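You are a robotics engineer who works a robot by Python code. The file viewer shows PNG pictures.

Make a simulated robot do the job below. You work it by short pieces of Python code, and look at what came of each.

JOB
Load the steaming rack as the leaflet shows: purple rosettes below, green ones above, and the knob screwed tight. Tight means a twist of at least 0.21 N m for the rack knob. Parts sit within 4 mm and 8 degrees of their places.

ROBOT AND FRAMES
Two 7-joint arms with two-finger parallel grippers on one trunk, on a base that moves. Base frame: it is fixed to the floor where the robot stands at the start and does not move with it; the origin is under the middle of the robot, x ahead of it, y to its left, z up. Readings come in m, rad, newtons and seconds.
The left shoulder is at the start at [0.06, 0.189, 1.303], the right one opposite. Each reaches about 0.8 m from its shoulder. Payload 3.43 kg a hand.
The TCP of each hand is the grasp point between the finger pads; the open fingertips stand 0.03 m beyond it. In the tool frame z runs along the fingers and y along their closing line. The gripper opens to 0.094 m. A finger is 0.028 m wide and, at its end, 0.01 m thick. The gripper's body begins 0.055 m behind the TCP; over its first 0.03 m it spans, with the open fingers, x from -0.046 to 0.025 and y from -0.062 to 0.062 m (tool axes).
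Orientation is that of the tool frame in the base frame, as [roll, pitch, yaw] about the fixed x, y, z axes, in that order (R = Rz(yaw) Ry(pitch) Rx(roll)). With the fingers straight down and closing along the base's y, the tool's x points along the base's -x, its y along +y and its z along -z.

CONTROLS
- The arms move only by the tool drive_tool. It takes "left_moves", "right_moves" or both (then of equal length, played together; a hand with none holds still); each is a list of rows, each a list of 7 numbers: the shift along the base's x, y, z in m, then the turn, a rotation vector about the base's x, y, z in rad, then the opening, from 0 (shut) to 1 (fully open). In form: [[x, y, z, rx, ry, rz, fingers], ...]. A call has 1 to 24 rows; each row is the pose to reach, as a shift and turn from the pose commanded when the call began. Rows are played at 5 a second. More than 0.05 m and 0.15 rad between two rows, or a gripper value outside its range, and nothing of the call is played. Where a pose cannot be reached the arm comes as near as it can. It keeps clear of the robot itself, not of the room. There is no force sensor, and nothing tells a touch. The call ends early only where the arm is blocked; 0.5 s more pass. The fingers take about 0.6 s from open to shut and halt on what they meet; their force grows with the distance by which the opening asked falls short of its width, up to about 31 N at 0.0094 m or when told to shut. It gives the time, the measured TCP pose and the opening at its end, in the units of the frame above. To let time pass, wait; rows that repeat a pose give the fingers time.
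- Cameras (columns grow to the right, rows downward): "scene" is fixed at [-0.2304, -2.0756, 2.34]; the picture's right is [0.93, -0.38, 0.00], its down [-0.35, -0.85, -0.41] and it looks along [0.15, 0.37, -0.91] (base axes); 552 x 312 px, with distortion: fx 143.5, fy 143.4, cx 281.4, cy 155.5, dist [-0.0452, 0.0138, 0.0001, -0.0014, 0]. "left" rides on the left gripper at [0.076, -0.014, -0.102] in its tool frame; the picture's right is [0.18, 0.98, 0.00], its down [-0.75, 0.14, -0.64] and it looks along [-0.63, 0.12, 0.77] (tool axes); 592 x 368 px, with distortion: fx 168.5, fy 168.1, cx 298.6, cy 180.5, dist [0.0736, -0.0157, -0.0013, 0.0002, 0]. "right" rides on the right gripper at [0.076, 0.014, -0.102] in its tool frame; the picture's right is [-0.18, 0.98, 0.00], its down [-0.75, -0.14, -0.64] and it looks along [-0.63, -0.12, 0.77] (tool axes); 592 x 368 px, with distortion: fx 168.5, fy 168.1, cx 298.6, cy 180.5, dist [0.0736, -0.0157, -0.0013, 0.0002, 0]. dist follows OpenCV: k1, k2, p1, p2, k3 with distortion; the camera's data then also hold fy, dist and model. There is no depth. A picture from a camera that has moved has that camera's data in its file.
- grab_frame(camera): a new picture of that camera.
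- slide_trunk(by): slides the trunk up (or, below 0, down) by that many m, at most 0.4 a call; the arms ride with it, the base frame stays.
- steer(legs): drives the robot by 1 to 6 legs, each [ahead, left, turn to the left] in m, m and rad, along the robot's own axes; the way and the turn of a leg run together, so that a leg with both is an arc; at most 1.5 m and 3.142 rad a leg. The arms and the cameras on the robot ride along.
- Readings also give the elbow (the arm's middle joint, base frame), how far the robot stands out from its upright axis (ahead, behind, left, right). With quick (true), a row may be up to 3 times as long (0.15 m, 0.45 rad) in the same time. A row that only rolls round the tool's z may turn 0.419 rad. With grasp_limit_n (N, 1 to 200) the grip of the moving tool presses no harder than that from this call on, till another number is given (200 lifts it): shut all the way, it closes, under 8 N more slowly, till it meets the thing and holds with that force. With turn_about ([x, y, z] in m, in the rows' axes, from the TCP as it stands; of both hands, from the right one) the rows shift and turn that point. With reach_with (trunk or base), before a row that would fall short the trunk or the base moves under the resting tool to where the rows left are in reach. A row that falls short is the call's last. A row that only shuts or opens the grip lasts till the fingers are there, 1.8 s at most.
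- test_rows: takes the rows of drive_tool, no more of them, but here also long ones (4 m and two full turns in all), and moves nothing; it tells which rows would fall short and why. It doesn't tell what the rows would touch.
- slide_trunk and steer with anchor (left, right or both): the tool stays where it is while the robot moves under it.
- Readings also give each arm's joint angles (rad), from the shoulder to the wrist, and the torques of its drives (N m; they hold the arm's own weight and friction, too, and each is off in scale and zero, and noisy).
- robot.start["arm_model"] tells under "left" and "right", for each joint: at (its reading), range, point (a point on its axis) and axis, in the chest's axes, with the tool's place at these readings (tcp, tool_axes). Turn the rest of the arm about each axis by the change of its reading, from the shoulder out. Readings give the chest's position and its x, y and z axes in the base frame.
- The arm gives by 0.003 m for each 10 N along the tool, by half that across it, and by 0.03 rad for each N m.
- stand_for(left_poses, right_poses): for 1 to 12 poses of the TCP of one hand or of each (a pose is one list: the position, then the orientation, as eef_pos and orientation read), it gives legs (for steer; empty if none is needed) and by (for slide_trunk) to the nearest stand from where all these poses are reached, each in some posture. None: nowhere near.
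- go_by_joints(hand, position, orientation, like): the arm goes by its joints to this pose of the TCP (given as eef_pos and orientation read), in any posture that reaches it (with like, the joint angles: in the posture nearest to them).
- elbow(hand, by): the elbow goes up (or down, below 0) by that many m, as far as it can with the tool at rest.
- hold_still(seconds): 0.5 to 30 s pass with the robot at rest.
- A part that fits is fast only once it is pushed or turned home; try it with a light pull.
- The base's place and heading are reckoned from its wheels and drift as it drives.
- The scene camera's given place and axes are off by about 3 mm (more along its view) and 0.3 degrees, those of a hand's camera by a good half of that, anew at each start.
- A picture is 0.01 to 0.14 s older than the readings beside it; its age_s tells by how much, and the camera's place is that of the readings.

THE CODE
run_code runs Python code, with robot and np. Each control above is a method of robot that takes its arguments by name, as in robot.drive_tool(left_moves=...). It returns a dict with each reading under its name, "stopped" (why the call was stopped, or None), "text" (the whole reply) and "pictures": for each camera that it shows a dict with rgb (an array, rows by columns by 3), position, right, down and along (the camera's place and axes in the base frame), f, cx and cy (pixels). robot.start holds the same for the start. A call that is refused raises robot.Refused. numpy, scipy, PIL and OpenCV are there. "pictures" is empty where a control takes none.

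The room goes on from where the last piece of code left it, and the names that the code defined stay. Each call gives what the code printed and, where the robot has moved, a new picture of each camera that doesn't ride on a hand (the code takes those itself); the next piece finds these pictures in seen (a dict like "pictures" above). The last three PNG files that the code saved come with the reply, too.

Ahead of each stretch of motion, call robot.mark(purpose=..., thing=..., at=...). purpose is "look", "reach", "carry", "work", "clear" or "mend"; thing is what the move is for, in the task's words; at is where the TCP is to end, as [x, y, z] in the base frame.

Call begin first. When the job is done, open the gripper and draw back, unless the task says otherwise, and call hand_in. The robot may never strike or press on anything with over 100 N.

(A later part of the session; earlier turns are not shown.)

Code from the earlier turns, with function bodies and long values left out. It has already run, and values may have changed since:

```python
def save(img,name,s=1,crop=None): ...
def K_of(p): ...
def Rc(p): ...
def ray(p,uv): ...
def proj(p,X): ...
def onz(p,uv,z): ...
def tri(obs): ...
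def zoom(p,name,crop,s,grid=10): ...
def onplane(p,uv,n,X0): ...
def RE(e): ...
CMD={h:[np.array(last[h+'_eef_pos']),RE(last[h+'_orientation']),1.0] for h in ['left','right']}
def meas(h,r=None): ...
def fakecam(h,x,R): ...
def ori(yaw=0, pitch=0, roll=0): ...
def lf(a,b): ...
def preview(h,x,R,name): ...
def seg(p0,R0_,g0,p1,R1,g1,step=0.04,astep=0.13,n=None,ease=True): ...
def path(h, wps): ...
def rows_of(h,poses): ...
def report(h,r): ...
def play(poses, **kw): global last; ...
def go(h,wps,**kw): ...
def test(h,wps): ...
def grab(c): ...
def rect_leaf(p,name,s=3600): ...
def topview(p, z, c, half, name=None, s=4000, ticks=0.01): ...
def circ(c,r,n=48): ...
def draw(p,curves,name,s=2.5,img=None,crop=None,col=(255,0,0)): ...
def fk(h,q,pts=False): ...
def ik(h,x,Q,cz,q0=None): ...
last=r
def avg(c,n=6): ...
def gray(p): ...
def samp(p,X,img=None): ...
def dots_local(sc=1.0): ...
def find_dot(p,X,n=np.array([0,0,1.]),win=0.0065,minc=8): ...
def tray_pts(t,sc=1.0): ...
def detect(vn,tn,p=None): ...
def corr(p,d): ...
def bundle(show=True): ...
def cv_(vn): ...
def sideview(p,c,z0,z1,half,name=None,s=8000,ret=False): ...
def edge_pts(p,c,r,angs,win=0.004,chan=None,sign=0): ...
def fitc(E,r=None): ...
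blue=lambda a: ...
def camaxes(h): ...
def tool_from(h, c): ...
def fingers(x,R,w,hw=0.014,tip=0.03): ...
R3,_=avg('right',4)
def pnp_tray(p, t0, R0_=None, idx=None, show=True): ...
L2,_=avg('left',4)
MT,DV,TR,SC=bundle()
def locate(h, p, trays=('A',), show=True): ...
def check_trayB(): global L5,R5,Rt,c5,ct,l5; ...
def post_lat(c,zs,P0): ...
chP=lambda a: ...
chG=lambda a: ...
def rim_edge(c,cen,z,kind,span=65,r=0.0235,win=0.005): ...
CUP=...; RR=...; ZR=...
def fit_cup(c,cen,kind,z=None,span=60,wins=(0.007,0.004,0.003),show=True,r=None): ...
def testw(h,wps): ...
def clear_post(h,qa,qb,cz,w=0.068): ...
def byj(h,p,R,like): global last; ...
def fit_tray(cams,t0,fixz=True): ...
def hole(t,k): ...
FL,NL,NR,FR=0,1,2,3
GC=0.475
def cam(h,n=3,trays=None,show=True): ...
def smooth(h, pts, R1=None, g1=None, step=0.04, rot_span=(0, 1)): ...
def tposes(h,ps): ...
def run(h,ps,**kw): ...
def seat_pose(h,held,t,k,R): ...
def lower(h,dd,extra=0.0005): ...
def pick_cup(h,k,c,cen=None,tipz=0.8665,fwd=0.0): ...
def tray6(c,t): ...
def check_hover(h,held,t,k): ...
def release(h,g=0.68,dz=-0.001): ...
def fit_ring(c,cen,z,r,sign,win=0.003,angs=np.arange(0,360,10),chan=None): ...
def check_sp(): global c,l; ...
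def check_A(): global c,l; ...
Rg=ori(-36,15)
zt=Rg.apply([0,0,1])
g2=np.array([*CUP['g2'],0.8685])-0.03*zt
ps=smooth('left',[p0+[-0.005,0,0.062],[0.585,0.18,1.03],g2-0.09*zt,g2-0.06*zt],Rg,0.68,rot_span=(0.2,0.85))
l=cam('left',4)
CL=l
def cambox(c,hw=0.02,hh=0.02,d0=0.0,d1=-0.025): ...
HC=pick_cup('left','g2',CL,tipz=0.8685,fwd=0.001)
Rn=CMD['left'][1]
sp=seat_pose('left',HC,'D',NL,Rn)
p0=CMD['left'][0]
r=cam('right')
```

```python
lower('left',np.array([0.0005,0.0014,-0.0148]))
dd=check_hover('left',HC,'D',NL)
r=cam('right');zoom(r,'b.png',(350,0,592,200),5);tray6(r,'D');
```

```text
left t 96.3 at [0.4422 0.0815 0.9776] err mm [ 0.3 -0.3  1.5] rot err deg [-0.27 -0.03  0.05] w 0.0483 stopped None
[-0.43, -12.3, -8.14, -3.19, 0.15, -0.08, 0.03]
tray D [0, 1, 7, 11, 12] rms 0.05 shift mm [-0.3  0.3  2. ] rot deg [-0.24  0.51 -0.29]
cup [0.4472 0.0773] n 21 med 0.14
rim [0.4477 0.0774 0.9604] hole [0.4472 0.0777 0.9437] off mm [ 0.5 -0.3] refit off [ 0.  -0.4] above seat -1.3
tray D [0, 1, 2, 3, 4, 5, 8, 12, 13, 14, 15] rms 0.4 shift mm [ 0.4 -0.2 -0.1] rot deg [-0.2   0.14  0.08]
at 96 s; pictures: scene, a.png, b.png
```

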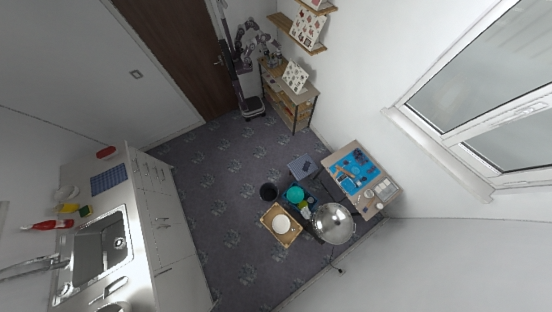

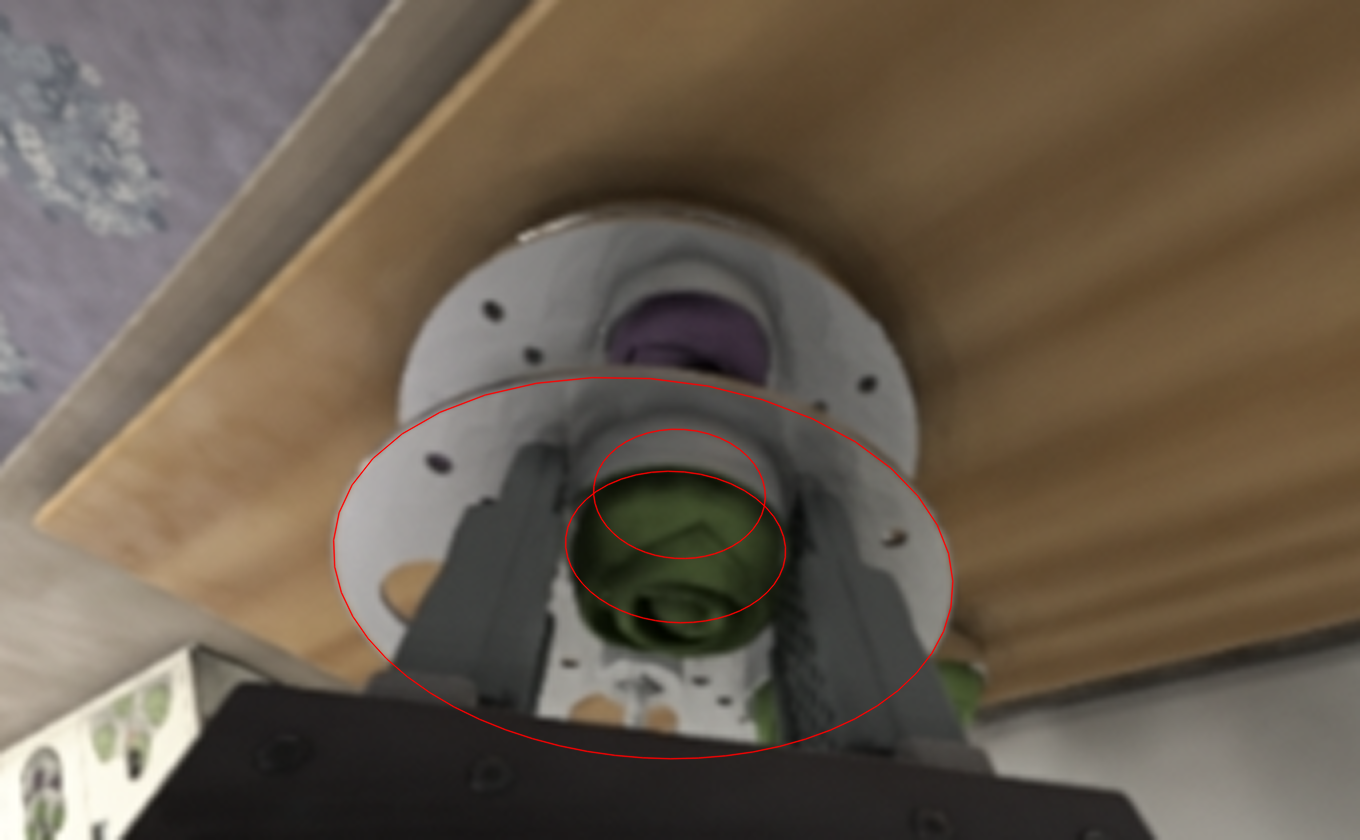

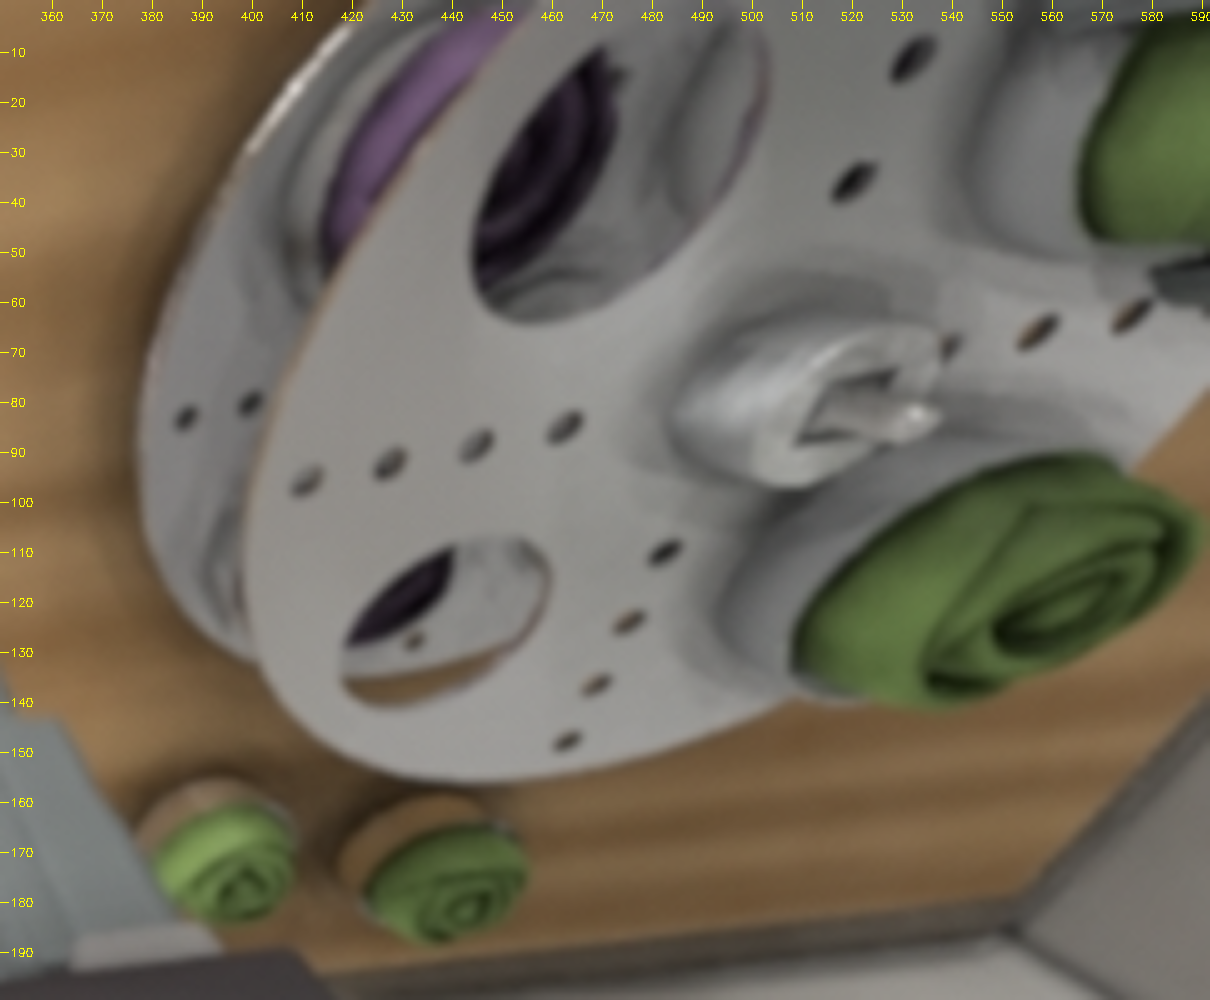

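```python
release('left',g=0.66,dz=-0.0003)
p0=CMD['left'][0]
robot.mark(purpose='clear',thing='green rosette',at=[0.56,0.215,1.03])
run('left',smooth('left',[p0+[-0.008,0.006,0.065],[0.56,0.215,1.03]]))
l=cam('left');save(l['rgb'],'b.png',2.5)
Rg=ori(11,15);zt=Rg.apply([0,0,1])
CUP['g4']=np.array([0.645,0.0305])
g4=np.array([*CUP['g4'],0.8685])-0.03*zt
robot.mark(purpose='reach',thing='green rosette',at=g4.tolist())
ps=smooth('right',[[0.61,-0.04,1.02],g4-0.08*zt+[0.005,0,0],g4-0.06*zt],Rg,0.64,rot_span=(0,0.7))
testw('right',[dict(p=[0.61,-0.04,1.02],R=Rg),dict(p=g4-0.06*zt),dict(p=g4),dict(p=g4+[0,0,0.11]),dict(p=[0.54,-0.05,1.02],R=ori(40,15)),dict(p=[0.455,-0.005,1.02],R=ori(54,15)),dict(p=[0.455,-0.005,0.976])])
run('right',ps);print(last['right_joint angles'])
c=cam('right',4);CR=c
for k in ['g4','g3']: CUP[k]=fit_cup(c,CUP[k],'g')
draw(c,[circ((*CUP[k],ZR),RR) for k in ['g4','g3']],'a.png',2.5)
```

```text
left t 96.9 at [0.4416 0.0828 0.9767] err mm [-0.3  1.   0.9] rot err deg [-0.23  0.01  0.05] w 0.062 stopped None
left t 99.1 at [0.5575 0.2167 1.0294] err mm [-2.5  1.7 -0.6] rot err deg [-0.32  0.08  0.02] w 0.062 stopped None
every row is in reach
right t 100.9 at [0.6239 0.0246 0.9548] err mm [ 1.8 -1.5 -0.6] rot err deg [-0.21  0.36 -0.35] w 0.0605 stopped None
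[-0.382, 1.127, 0.209, 0.841, -0.08, 0.712, 0.248]
cup [0.6472 0.0314] n 24 med 0.21
cup [0.6574 0.1109] n 23 med 0.27
at 101 s; pictures: scene, b.png, a.png
```

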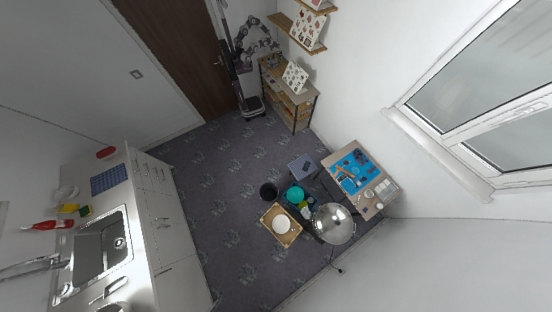

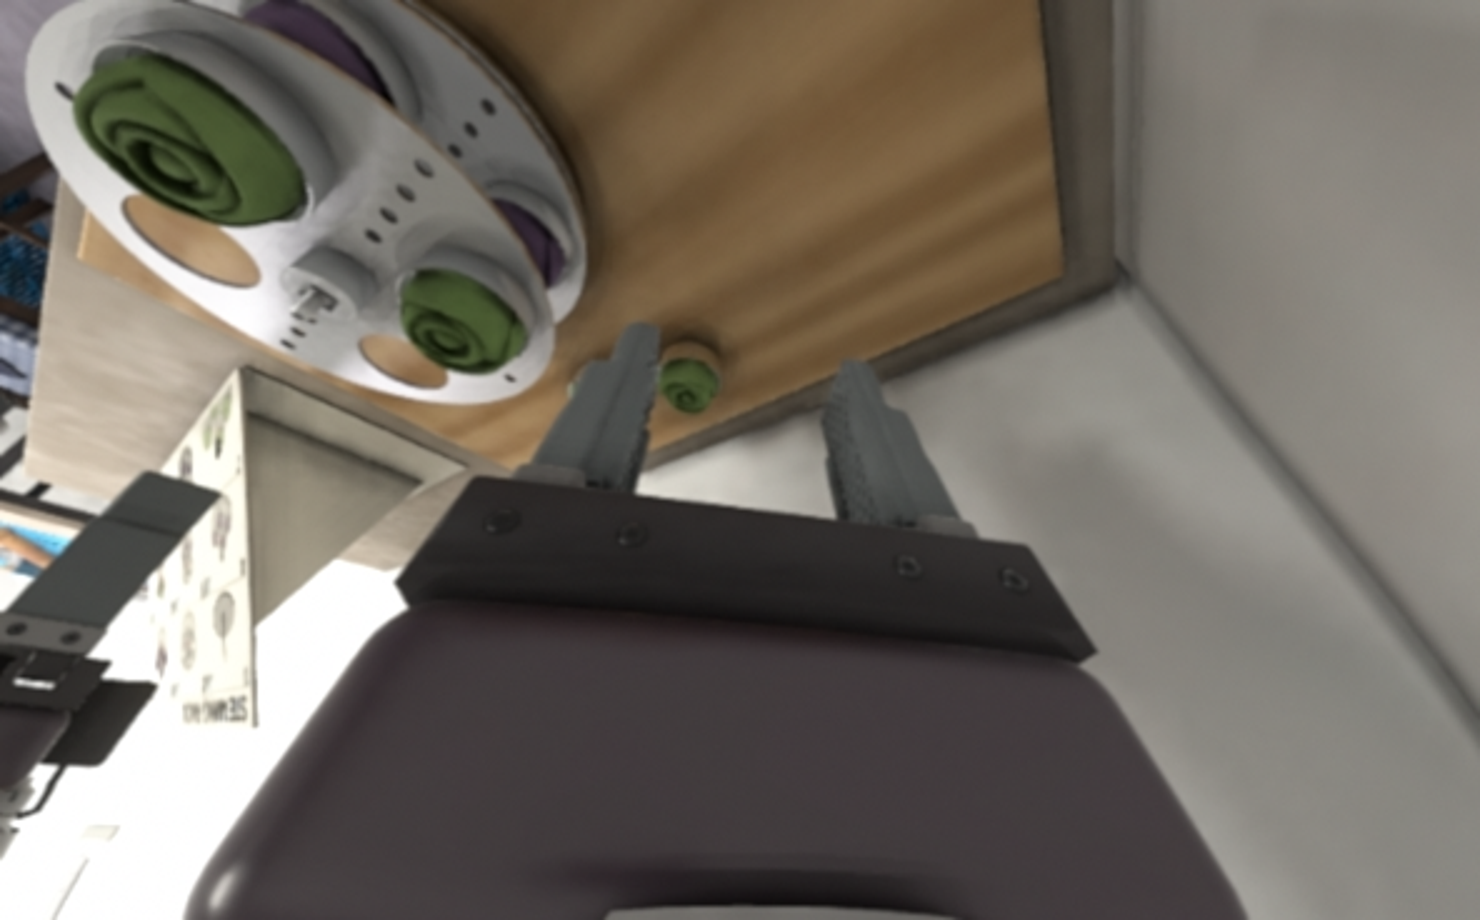

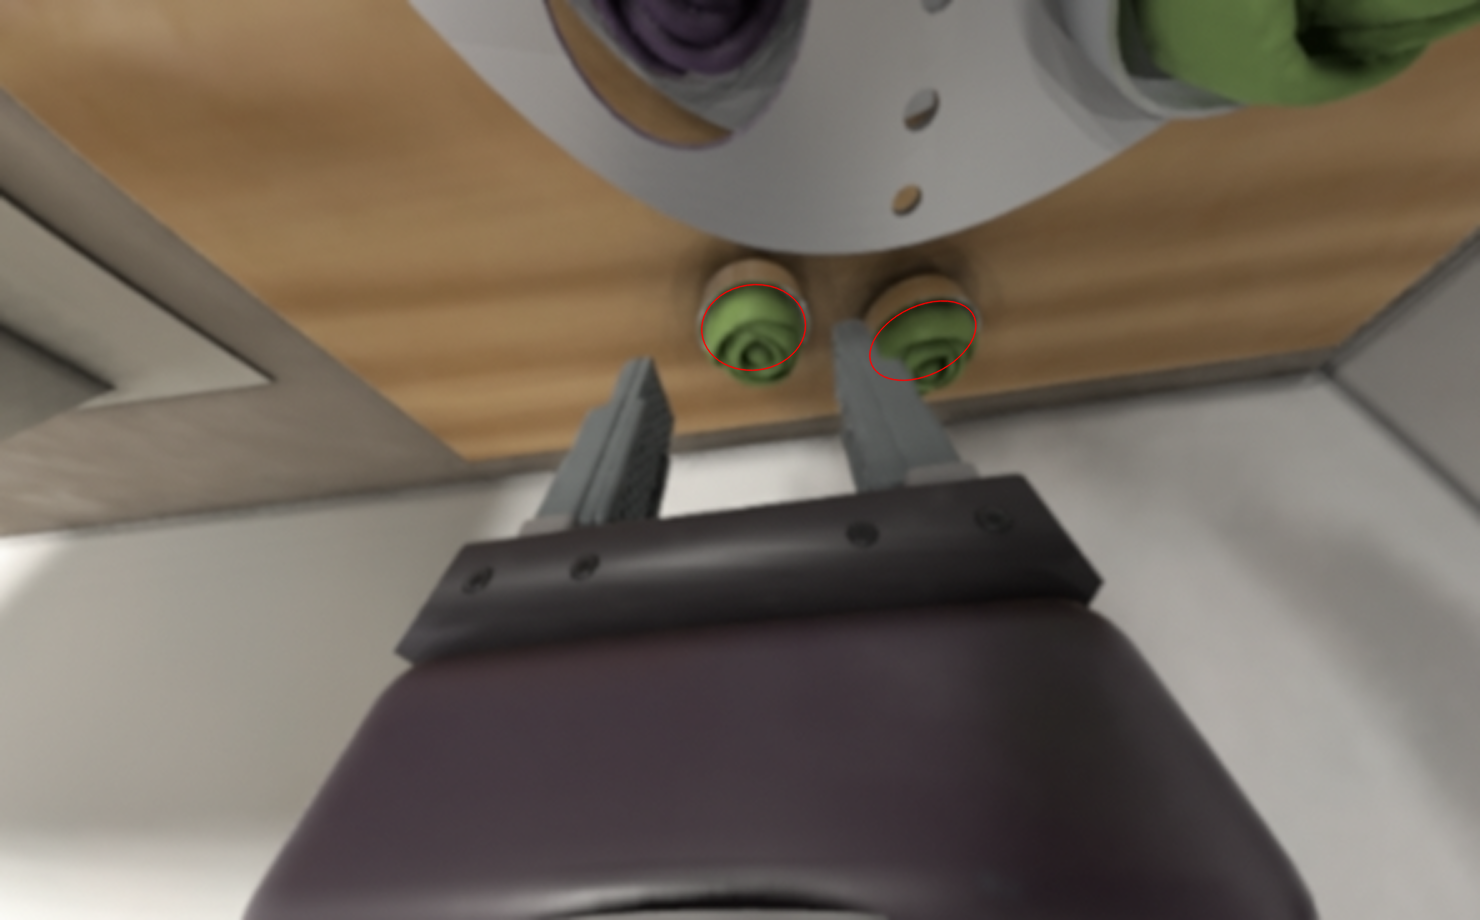

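```python
h='right';x,R=tool_from(h,CR);zt=CMD[h][1].apply([0,0,1])
tgt=np.array([CUP['g4'][0]+0.001,CUP['g4'][1],0.8695])-0.03*zt
p1=CMD[h][0]+tgt-x
ps=smooth(h,[p1-0.04*zt,p1],step=0.022)
run(h,ps+[(ps[-1][0],ps[-1][1],GC)])
assert 0.046<last['right_gripper_width']<0.051
c=cam(h);save(c['rgb'],'c.png',2);x,R=tool_from(h,c)
HC=R.inv().apply(np.array([*CUP['g4'],ZR])-x);HC[1]=-0.0004;print(HC*1000)
Rn=ori(54,15)
sp=seat_pose(h,HC,'D',NR,Rn);print(sp)
robot.mark(purpose='carry',thing='green rosette',at=sp.tolist())
p0=CMD[h][0]
run(h,smooth(h,[p0+[0,0,0.10],[0.59,-0.03,1.025],[0.50,-0.05,1.02],sp+[0,0,0.04],sp+[0,0,0.015]],Rn,rot_span=(0.25,0.8)))
print(last['right_joint angles'],last['right_joint torques'])
dd=check_hover(h,HC,'D',NR)
l=cam('left');zoom(l,'b.png',(0,0,240,200),5);tray6(l,'D');
```

```text
right t 102.9 at [0.6394 0.0289 0.8971] err mm [-0.3 -1.2 -0.9] rot err deg [ 0.11  0.18 -0.33] w 0.0486 stopped None
[-2.37169084 -0.4        18.04934311]
[ 0.45525607 -0.00381251  0.97620411]
right t 105.7 at [ 0.4553 -0.0036  0.9894] err mm [ 0.   0.2 -1.8] rot err deg [-0.07  0.08  0.07] w 0.0486 stopped None
[-0.374, 0.424, 0.621, 1.562, 0.431, 0.34, -0.963] [0.47, -10.45, -9.26, -2.43, 0.12, -0.15, -0.01]
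tray D [1, 2, 3, 10, 11, 15] rms 0.24 shift mm [-0.  -0.9  0.6] rot deg [-1.16 -0.09  0.16]
cup [0.4583 0.    ] n 21 med 0.2
rim [4.592e-01 9.000e-04 9.739e-01] hole [4.597e-01 6.000e-04 9.428e-01] off mm [-0.6  0.3] refit off [-1.5 -0.6] above seat 13.1
tray D [3, 4, 5, 6, 7, 14, 15] rms 0.1 shift mm [-0.8 -0.9  0.3] rot deg [-0.91 -0.17 -0.02]
at 106 s; pictures: scene, c.png, a.png, b.png
```

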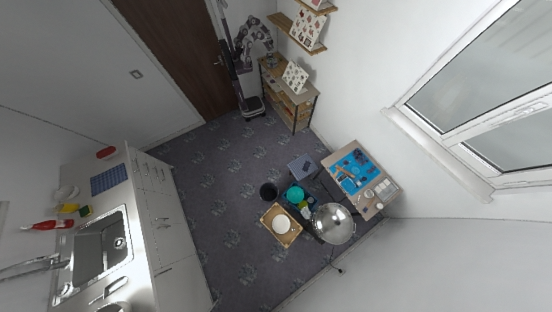

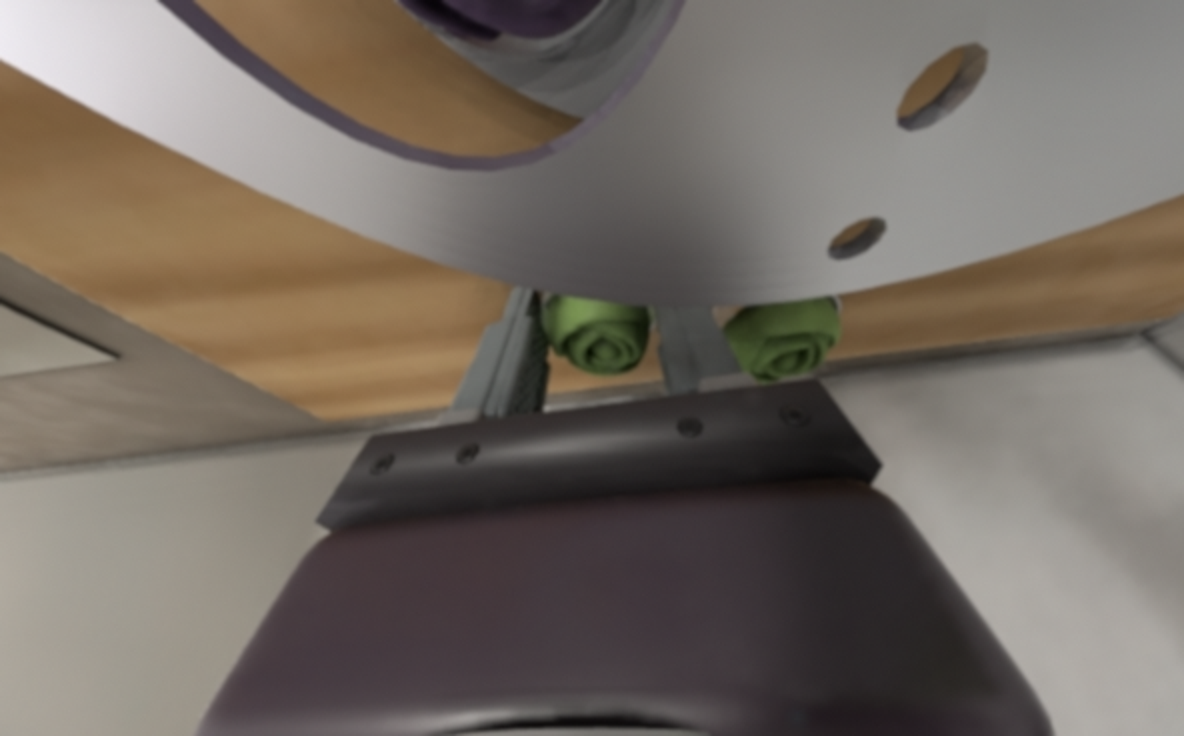

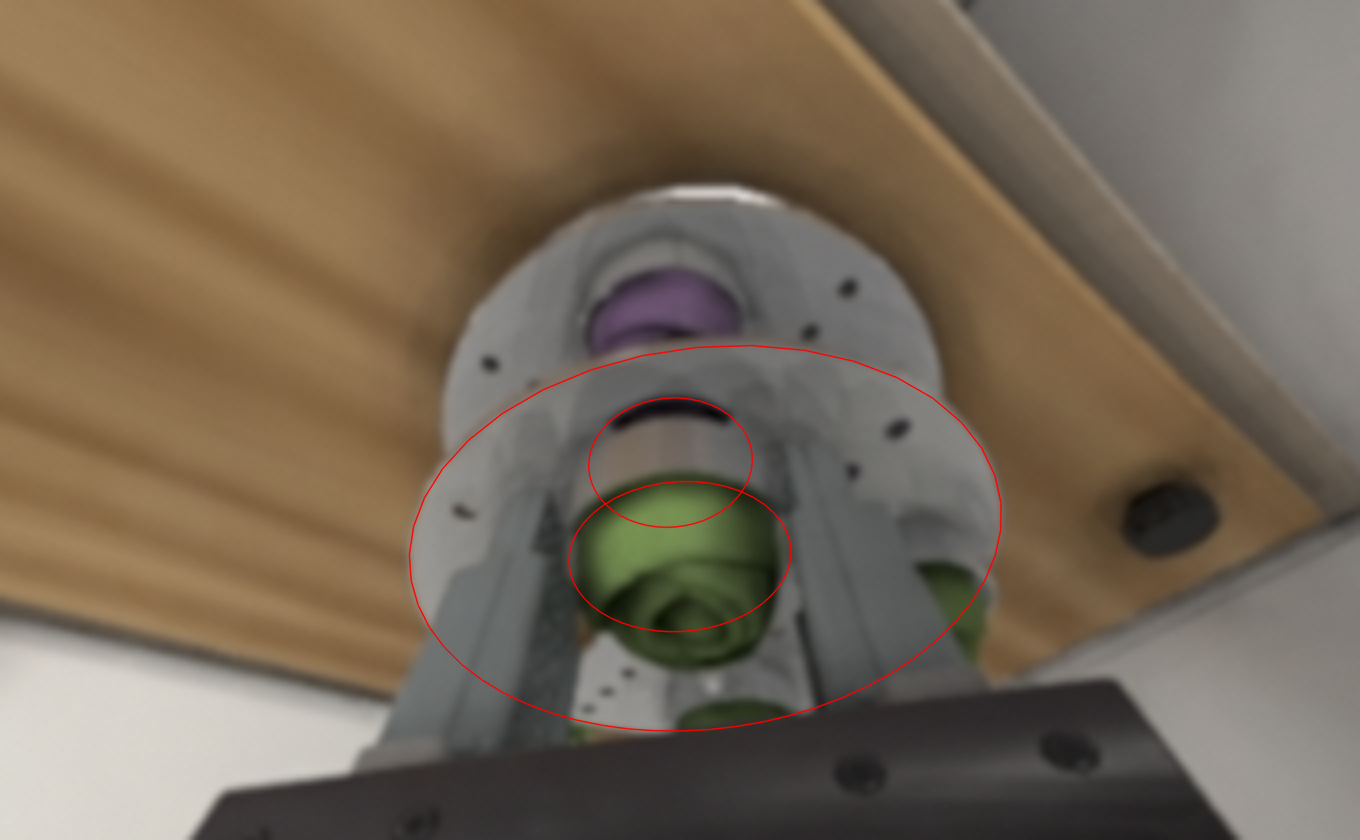

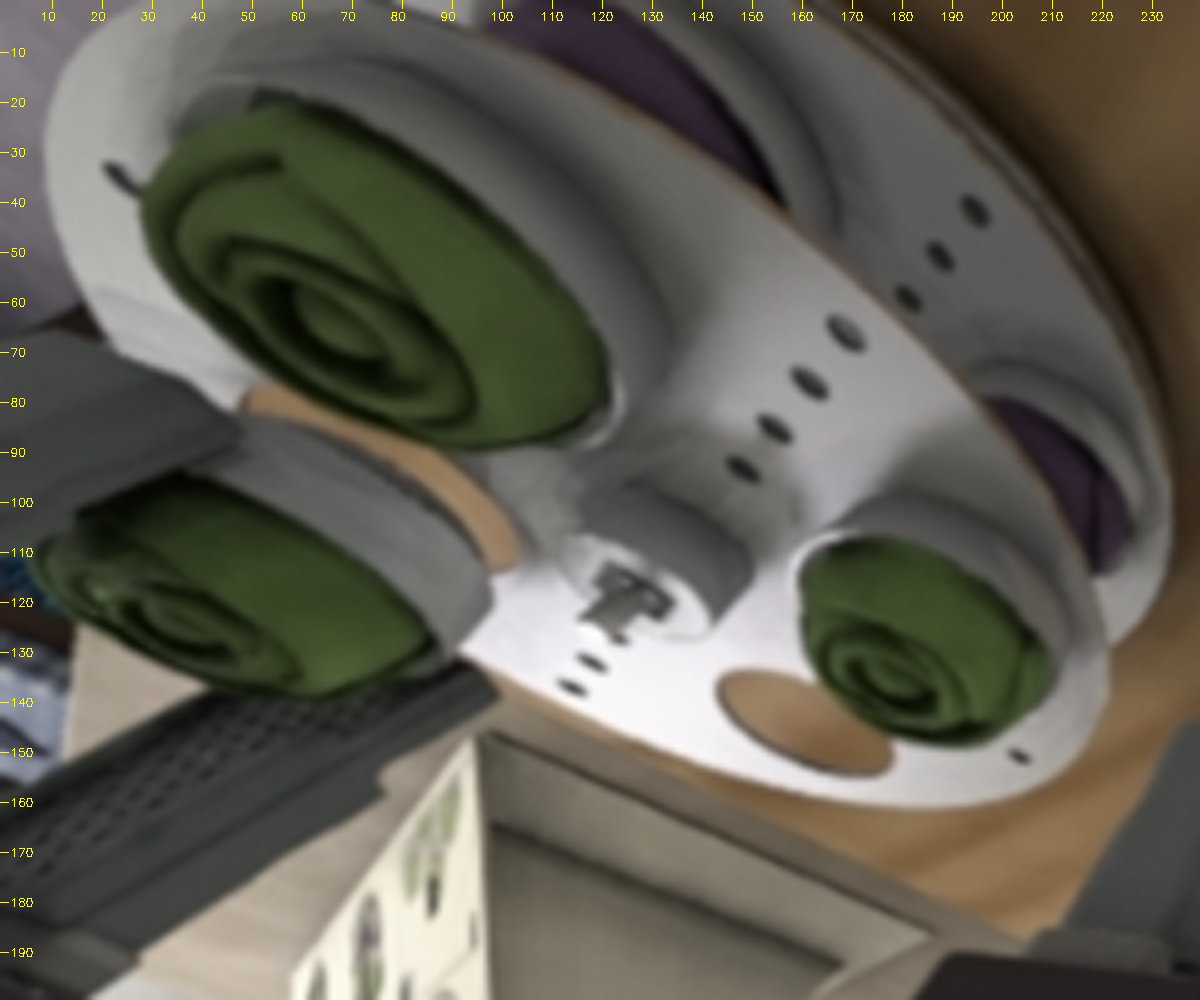

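```python
lower('right',np.array([0.0011,0.0002,-0.0138]))
dd=check_hover('right',HC,'D',NR)
l=cam('left');zoom(l,'b.png',(0,0,240,200),5);tray6(l,'D');
```

```text
right t 106.6 at [ 0.4554 -0.003   0.9777] err mm [-1.   0.6  0.8] rot err deg [-0.07  0.08  0.07] w 0.0486 stopped None
[0.15, -10.53, -8.99, -2.53, 0.13, -0.16, -0.01]
tray D [0, 1, 2, 11, 15] rms 0.05 shift mm [ 1.5  0.5 -0.9] rot deg [-0.97 -0.05  0.14]
cup [0.4612 0.0019] n 21 med 0.18
rim [0.4617 0.003  0.9597] hole [0.4613 0.002  0.9412] off mm [0.4 1. ] refit off [-0.1 -0.1] above seat 0.5
tray D [3, 4, 5, 6, 7, 14, 15] rms 0.09 shift mm [-0.4 -0.6  0.3] rot deg [-0.94 -0.02  0.02]
at 107 s; pictures: scene, a.png, b.png
```

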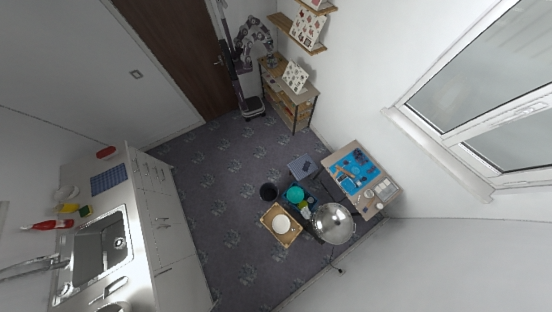

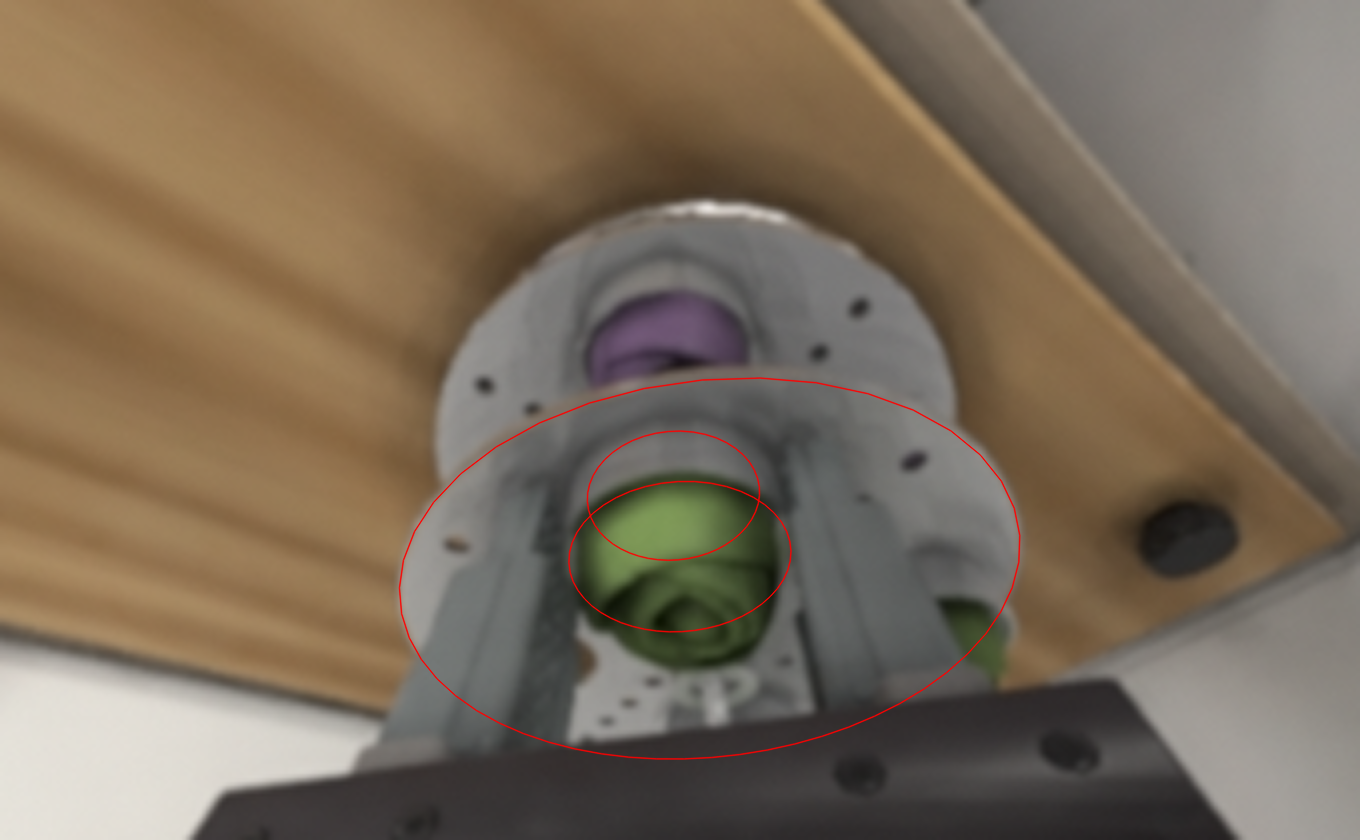

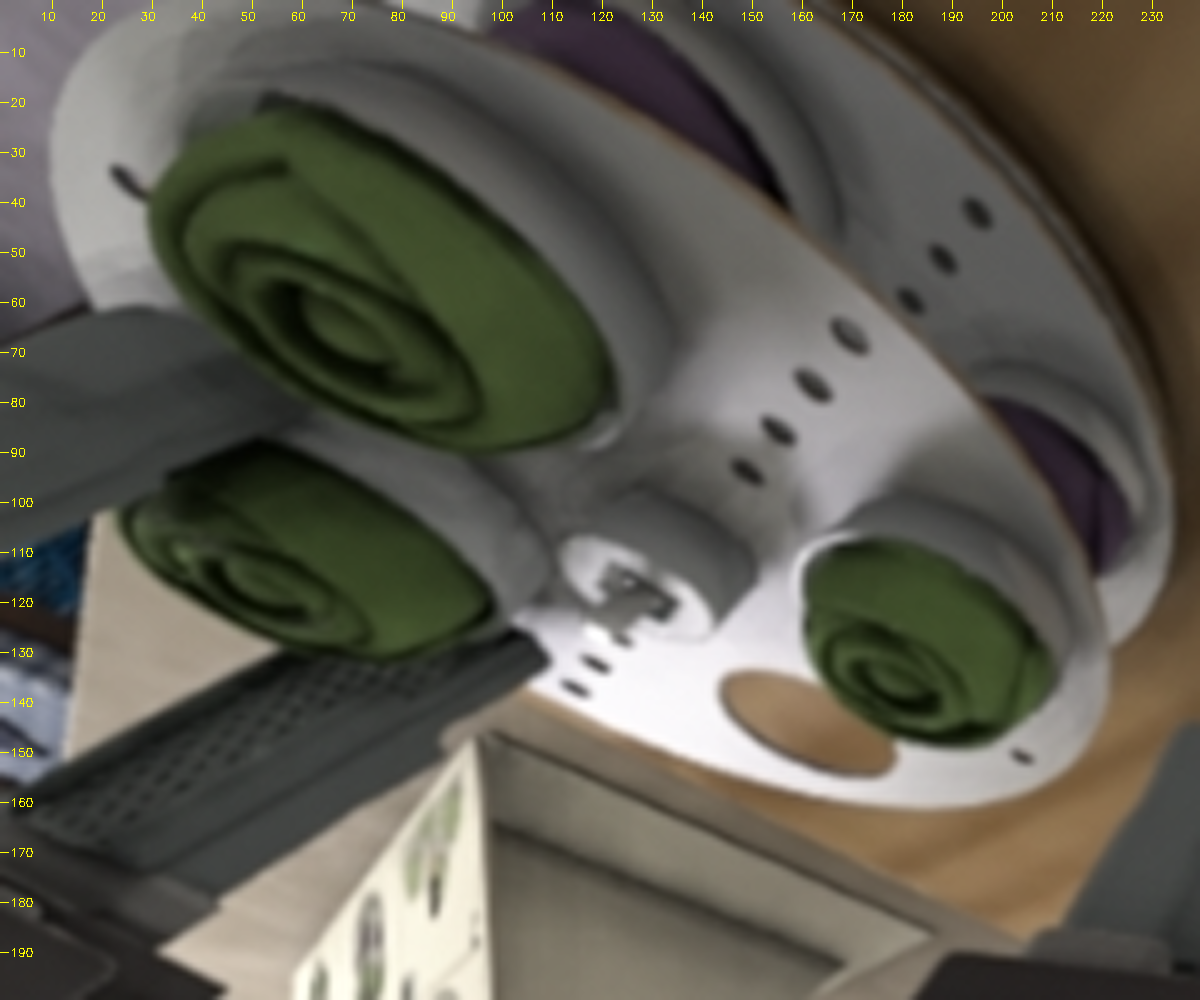

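```python
release('right',g=0.66,dz=-0.0008)
p0=CMD['right'][0]
robot.mark(purpose='clear',thing='green rosette',at=[0.535,-0.16,1.02])
run('right',smooth('right',[p0+[-0.006,-0.008,0.062],[0.535,-0.16,1.02]],ori(15,0),rot_span=(0.2,1)))
c=cam('right');save(c['rgb'],'b.png',2.5);tray6(c,'D')
Rg=CMD['left'][1];zt=Rg.apply([0,0,1])
CUP['g3']=np.array([0.6563,0.1108])
g3=np.array([*CUP['g3'],0.8685])-0.03*zt
robot.mark(purpose='reach',thing='green rosette',at=g3.tolist())
run('left',smooth('left',[g3-0.09*zt+[0,0.01,0],g3-0.06*zt],None,0.68));print(last['left_joint angles'])
l=cam('left',4);CL=l
CUP['g3']=fit_cup(l,CUP['g3'],'g')
draw(l,[circ((*CUP['g3'],ZR),RR)],'a.png',2.5)
```

```text
right t 107.2 at [ 0.4562 -0.0041  0.9758] err mm [-0.2 -0.5 -0.3] rot err deg [-0.03  0.13  0.09] w 0.0625 stopped None
right t 110.0 at [ 0.5345 -0.1618  1.0202] err mm [-0.5 -1.8  0.2] rot err deg [-0.03 -0.01 -0.07] w 0.0625 stopped None
tray D [0, 1, 2, 3, 5, 12, 13, 14, 15] rms 0.16 shift mm [-0.3 -0.5  0.3] rot deg [-0.15 -0.   -0.01]
left t 111.7 at [0.6373 0.1255 0.955 ] err mm [-0.2  1.  -0.4] rot err deg [ 0.05  0.02 -0.06] w 0.0643 stopped None
[-0.061, 1.183, -0.047, 1.148, 0.232, 0.646, -0.738]
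cup [0.6566 0.1118] n 24 med 0.17
at 112 s; pictures: scene, b.png, a.png
```

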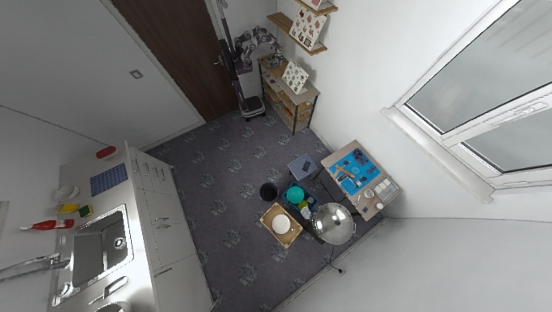

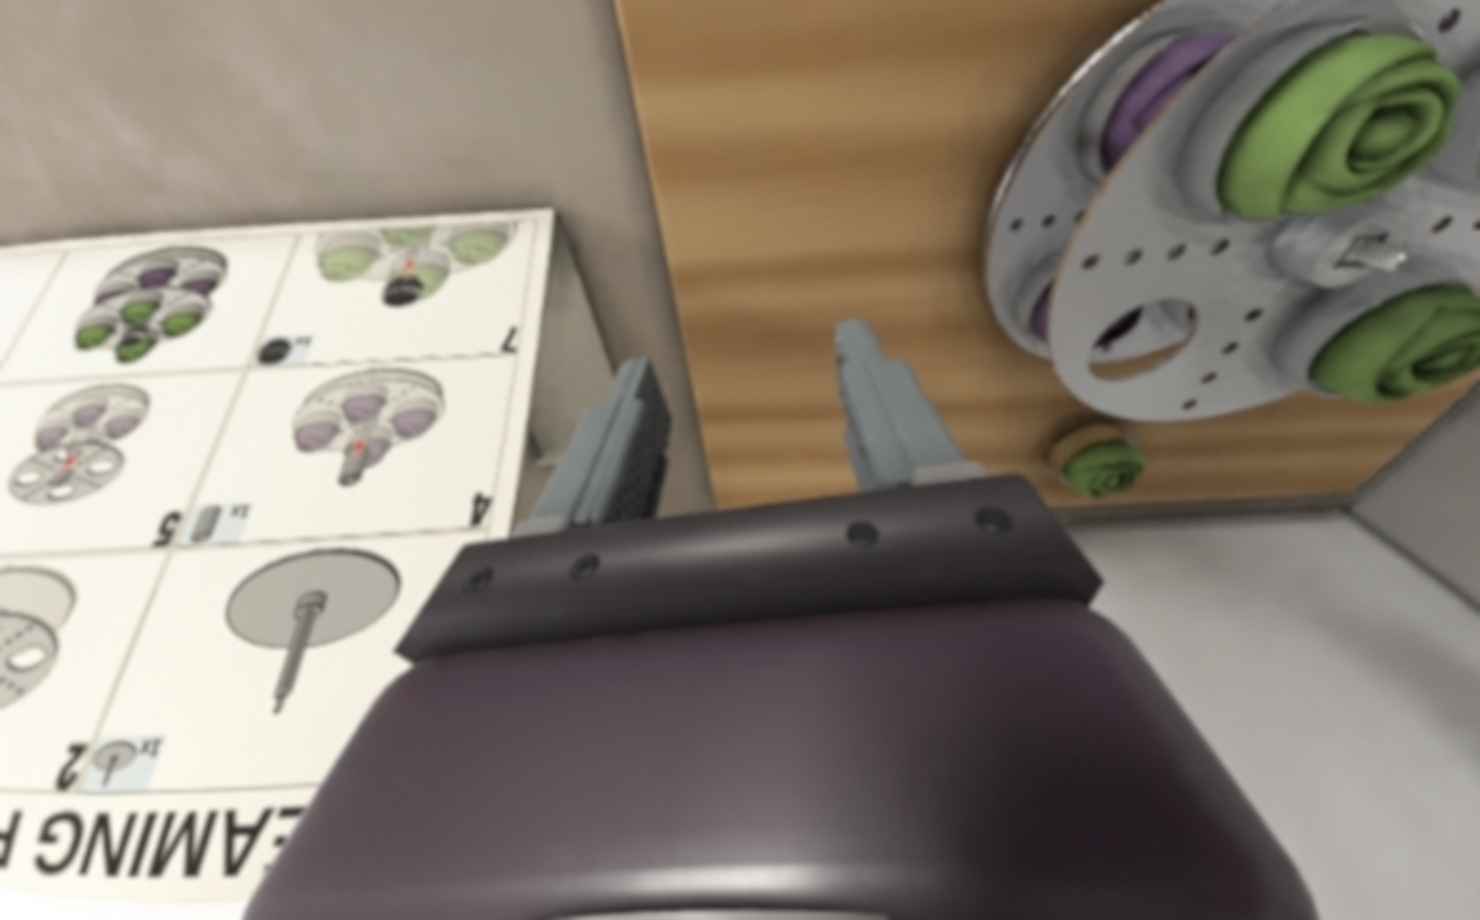

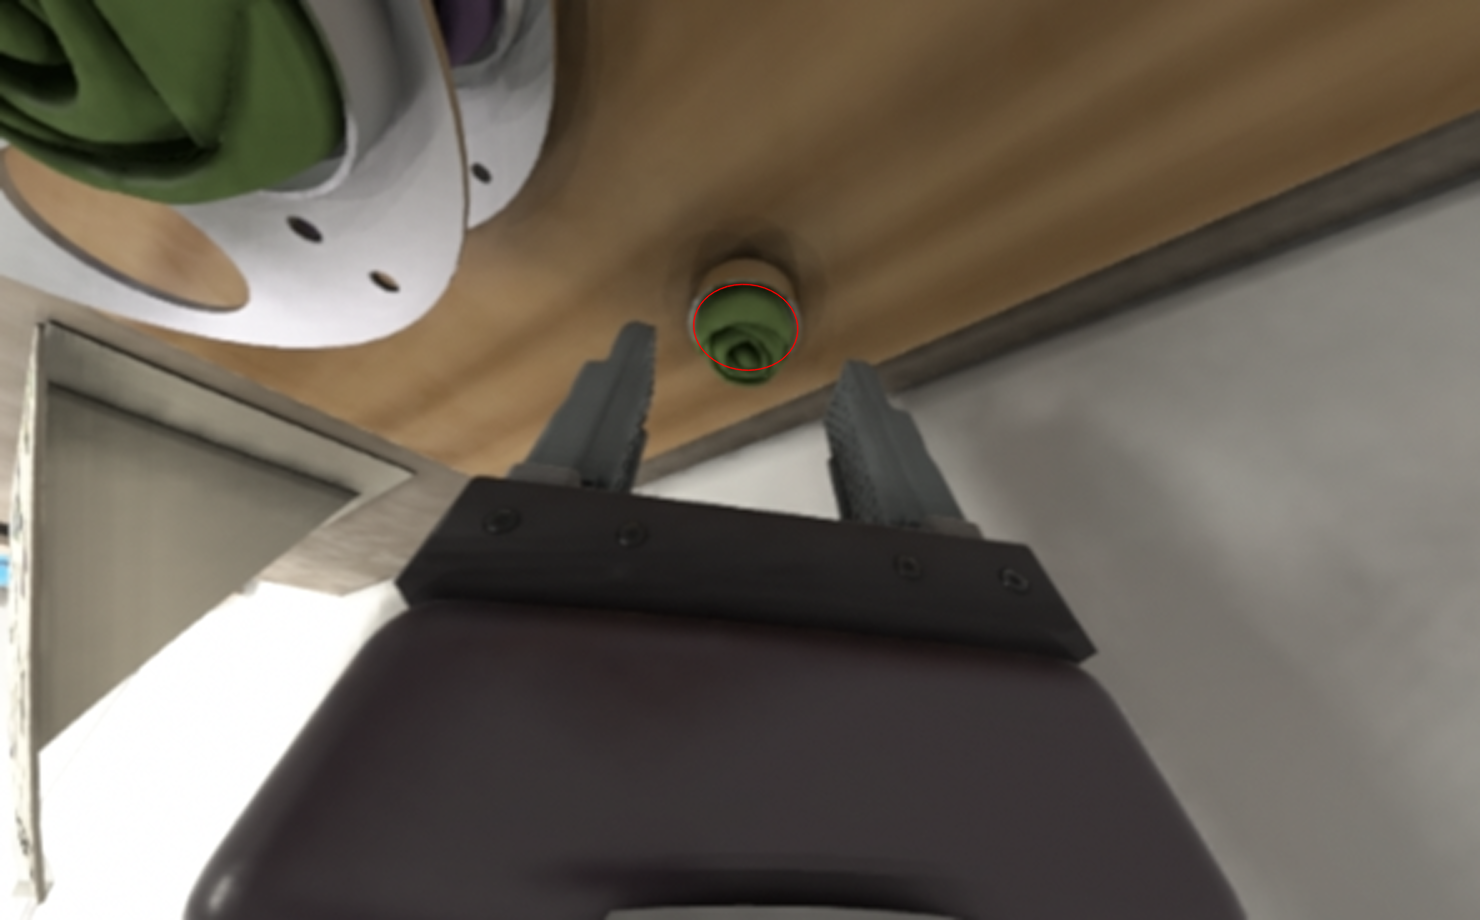

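```python
HC=pick_cup('left','g3',CL,tipz=0.869,fwd=0.001)
assert 0.046<last['left_gripper_width']<0.051
Rn=CMD['left'][1]
sp=seat_pose('left',HC,'D',FR,Rn);print(sp)
robot.mark(purpose='carry',thing='green rosette',at=sp.tolist())
p0=CMD['left'][0]
run('left',smooth('left',[p0+[0,0,0.10],[0.60,0.04,1.025],sp+[0,0,0.045],sp+[0,0,0.015]]))
print(last['left_joint angles'],last['left_joint torques'])
dd=check_hover('left',HC,'D',FR)
r=cam('right');zoom(r,'b.png',(350,0,592,200),5);tray6(r,'D');
```

```text
left t 113.2 at [0.6519 0.1166 0.8984] err mm [ 0.   1.9 -1.9] rot err deg [-0.01 -0.07 -0.06] w 0.0485 stopped None
cup [0.6569 0.1117] n 21 med 0.12
held (tool, mm) [-1.7  0.5 19. ]
[0.52971811 0.01743569 0.9772826 ]
left t 116.0 at [0.5294 0.0163 0.9924] err mm [-0.3 -1.1  0.1] rot err deg [-0.01 -0.07 -0.06] w 0.0485 stopped None
[-0.319, 0.794, 0.12, 1.607, 0.216, 0.375, -0.501] [-0.12, -15.48, -9.53, -4.29, 0.19, -0.3, 0.01]
tray D [2, 3, 4, 14, 15] rms 0.16 shift mm [-0.7  0.6  2. ] rot deg [-0.53  1.46 -0.44]
cup [0.5327 0.0125] n 21 med 0.19
rim [0.5329 0.0126 0.9722] hole [0.5344 0.0142 0.9425] off mm [-1.5 -1.7] refit off [-1.7 -1.7] above seat 11.7
tray D [5, 12, 13, 14, 15] rms 0.19 shift mm [ 0.  -0.9 -0.3] rot deg [-0.33 -0.05 -0.09]
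at 116 s; pictures: scene, a.png, b.png
```

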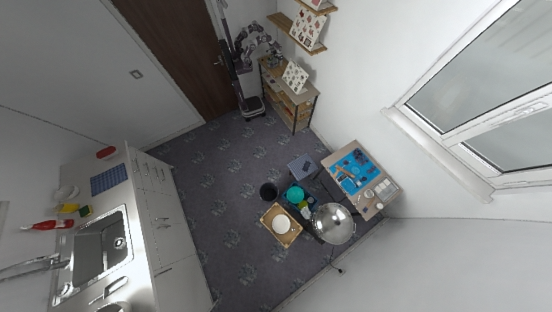

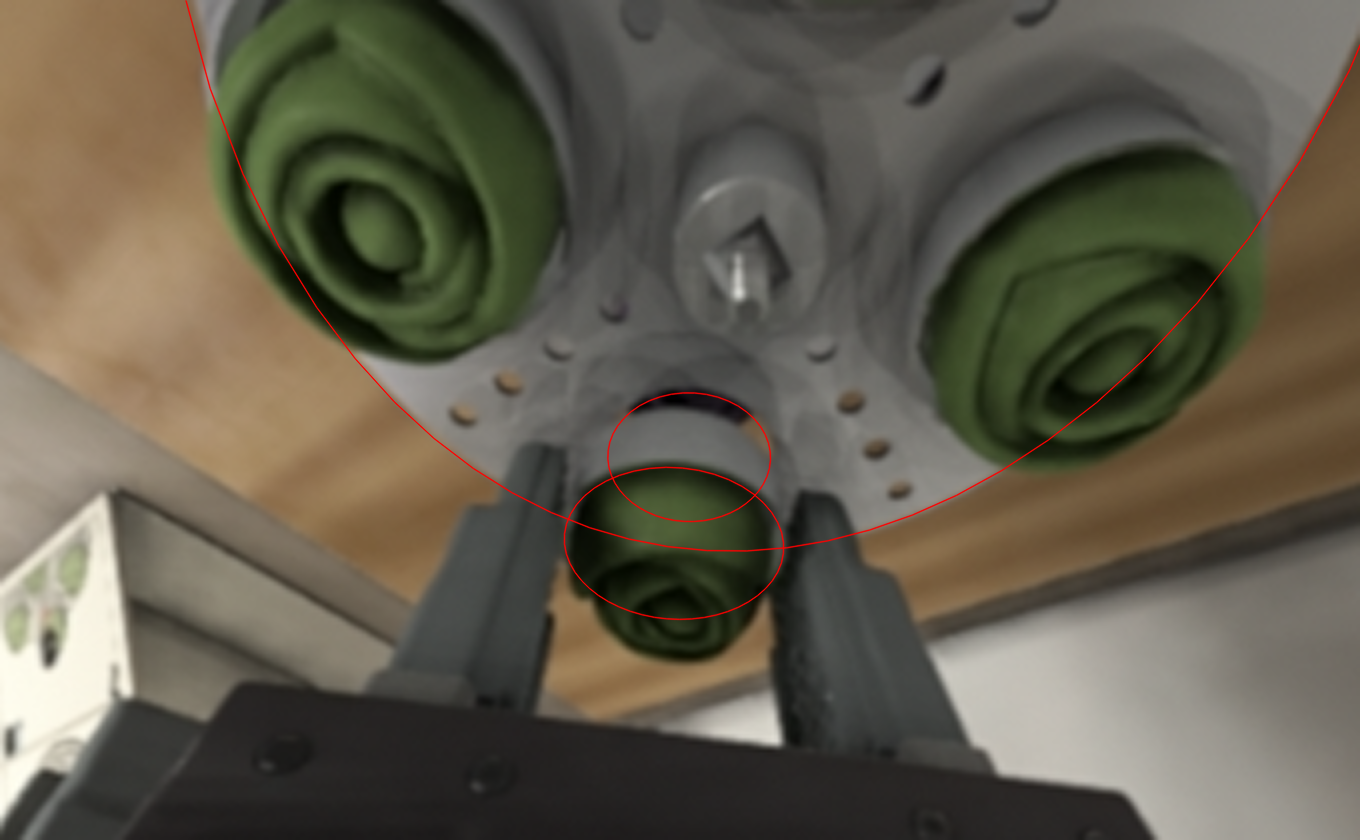

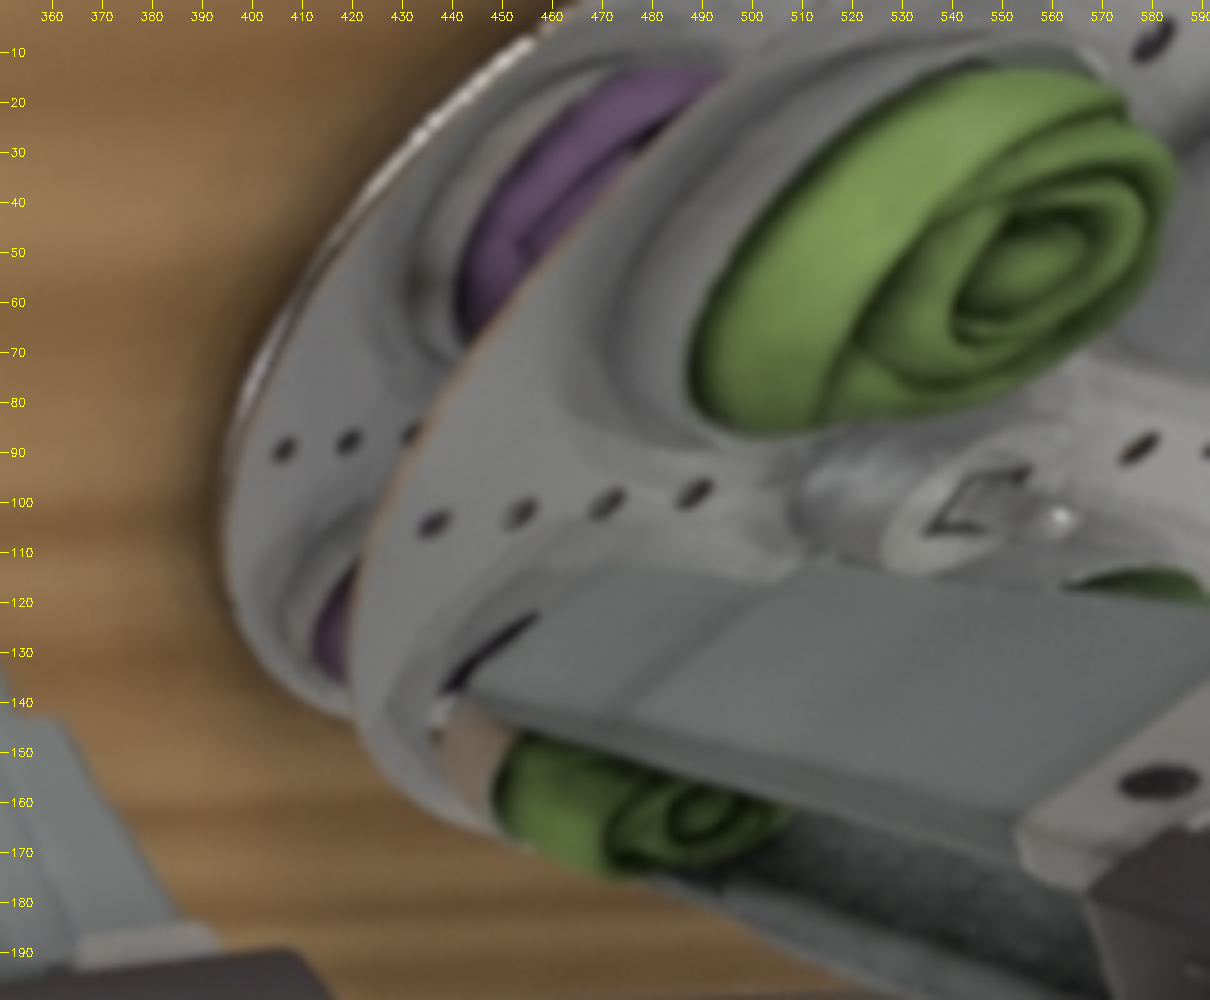

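```python
PK1=cam('left',4)
lower('left',np.array([0.0016,0.0014,-0.0138]))
dd=check_hover('left',HC,'D',FR)
PK2=cam('left',4)
r=cam('right');zoom(r,'b.png',(350,0,592,200),5);tray6(r,'D');
```

```text
left t 117.5 at [0.531  0.02   0.9783] err mm [-0.3  1.2  0.3] rot err deg [ 0.01 -0.23  0.08] w 0.0485 stopped None
[-0.09, -14.4, -8.4, -3.38, 0.06, -0.04, 0.02]
tray D [2, 3, 4, 14, 15] rms 0.16 shift mm [-0.2  0.5  1.2] rot deg [-0.18  1.35 -0.38]
cup [0.5357 0.015 ] n 21 med 0.14
rim [0.5357 0.0151 0.9585] hole [0.5349 0.0142 0.9417] off mm [0.8 1. ] refit off [0.8 0.9] above seat -1.1
tray D [5, 12, 13, 14, 15] rms 0.35 shift mm [-0.  -0.9 -0.2] rot deg [ 0.07  0.01 -0.07]
at 117 s; pictures: scene, a.png, b.png
```

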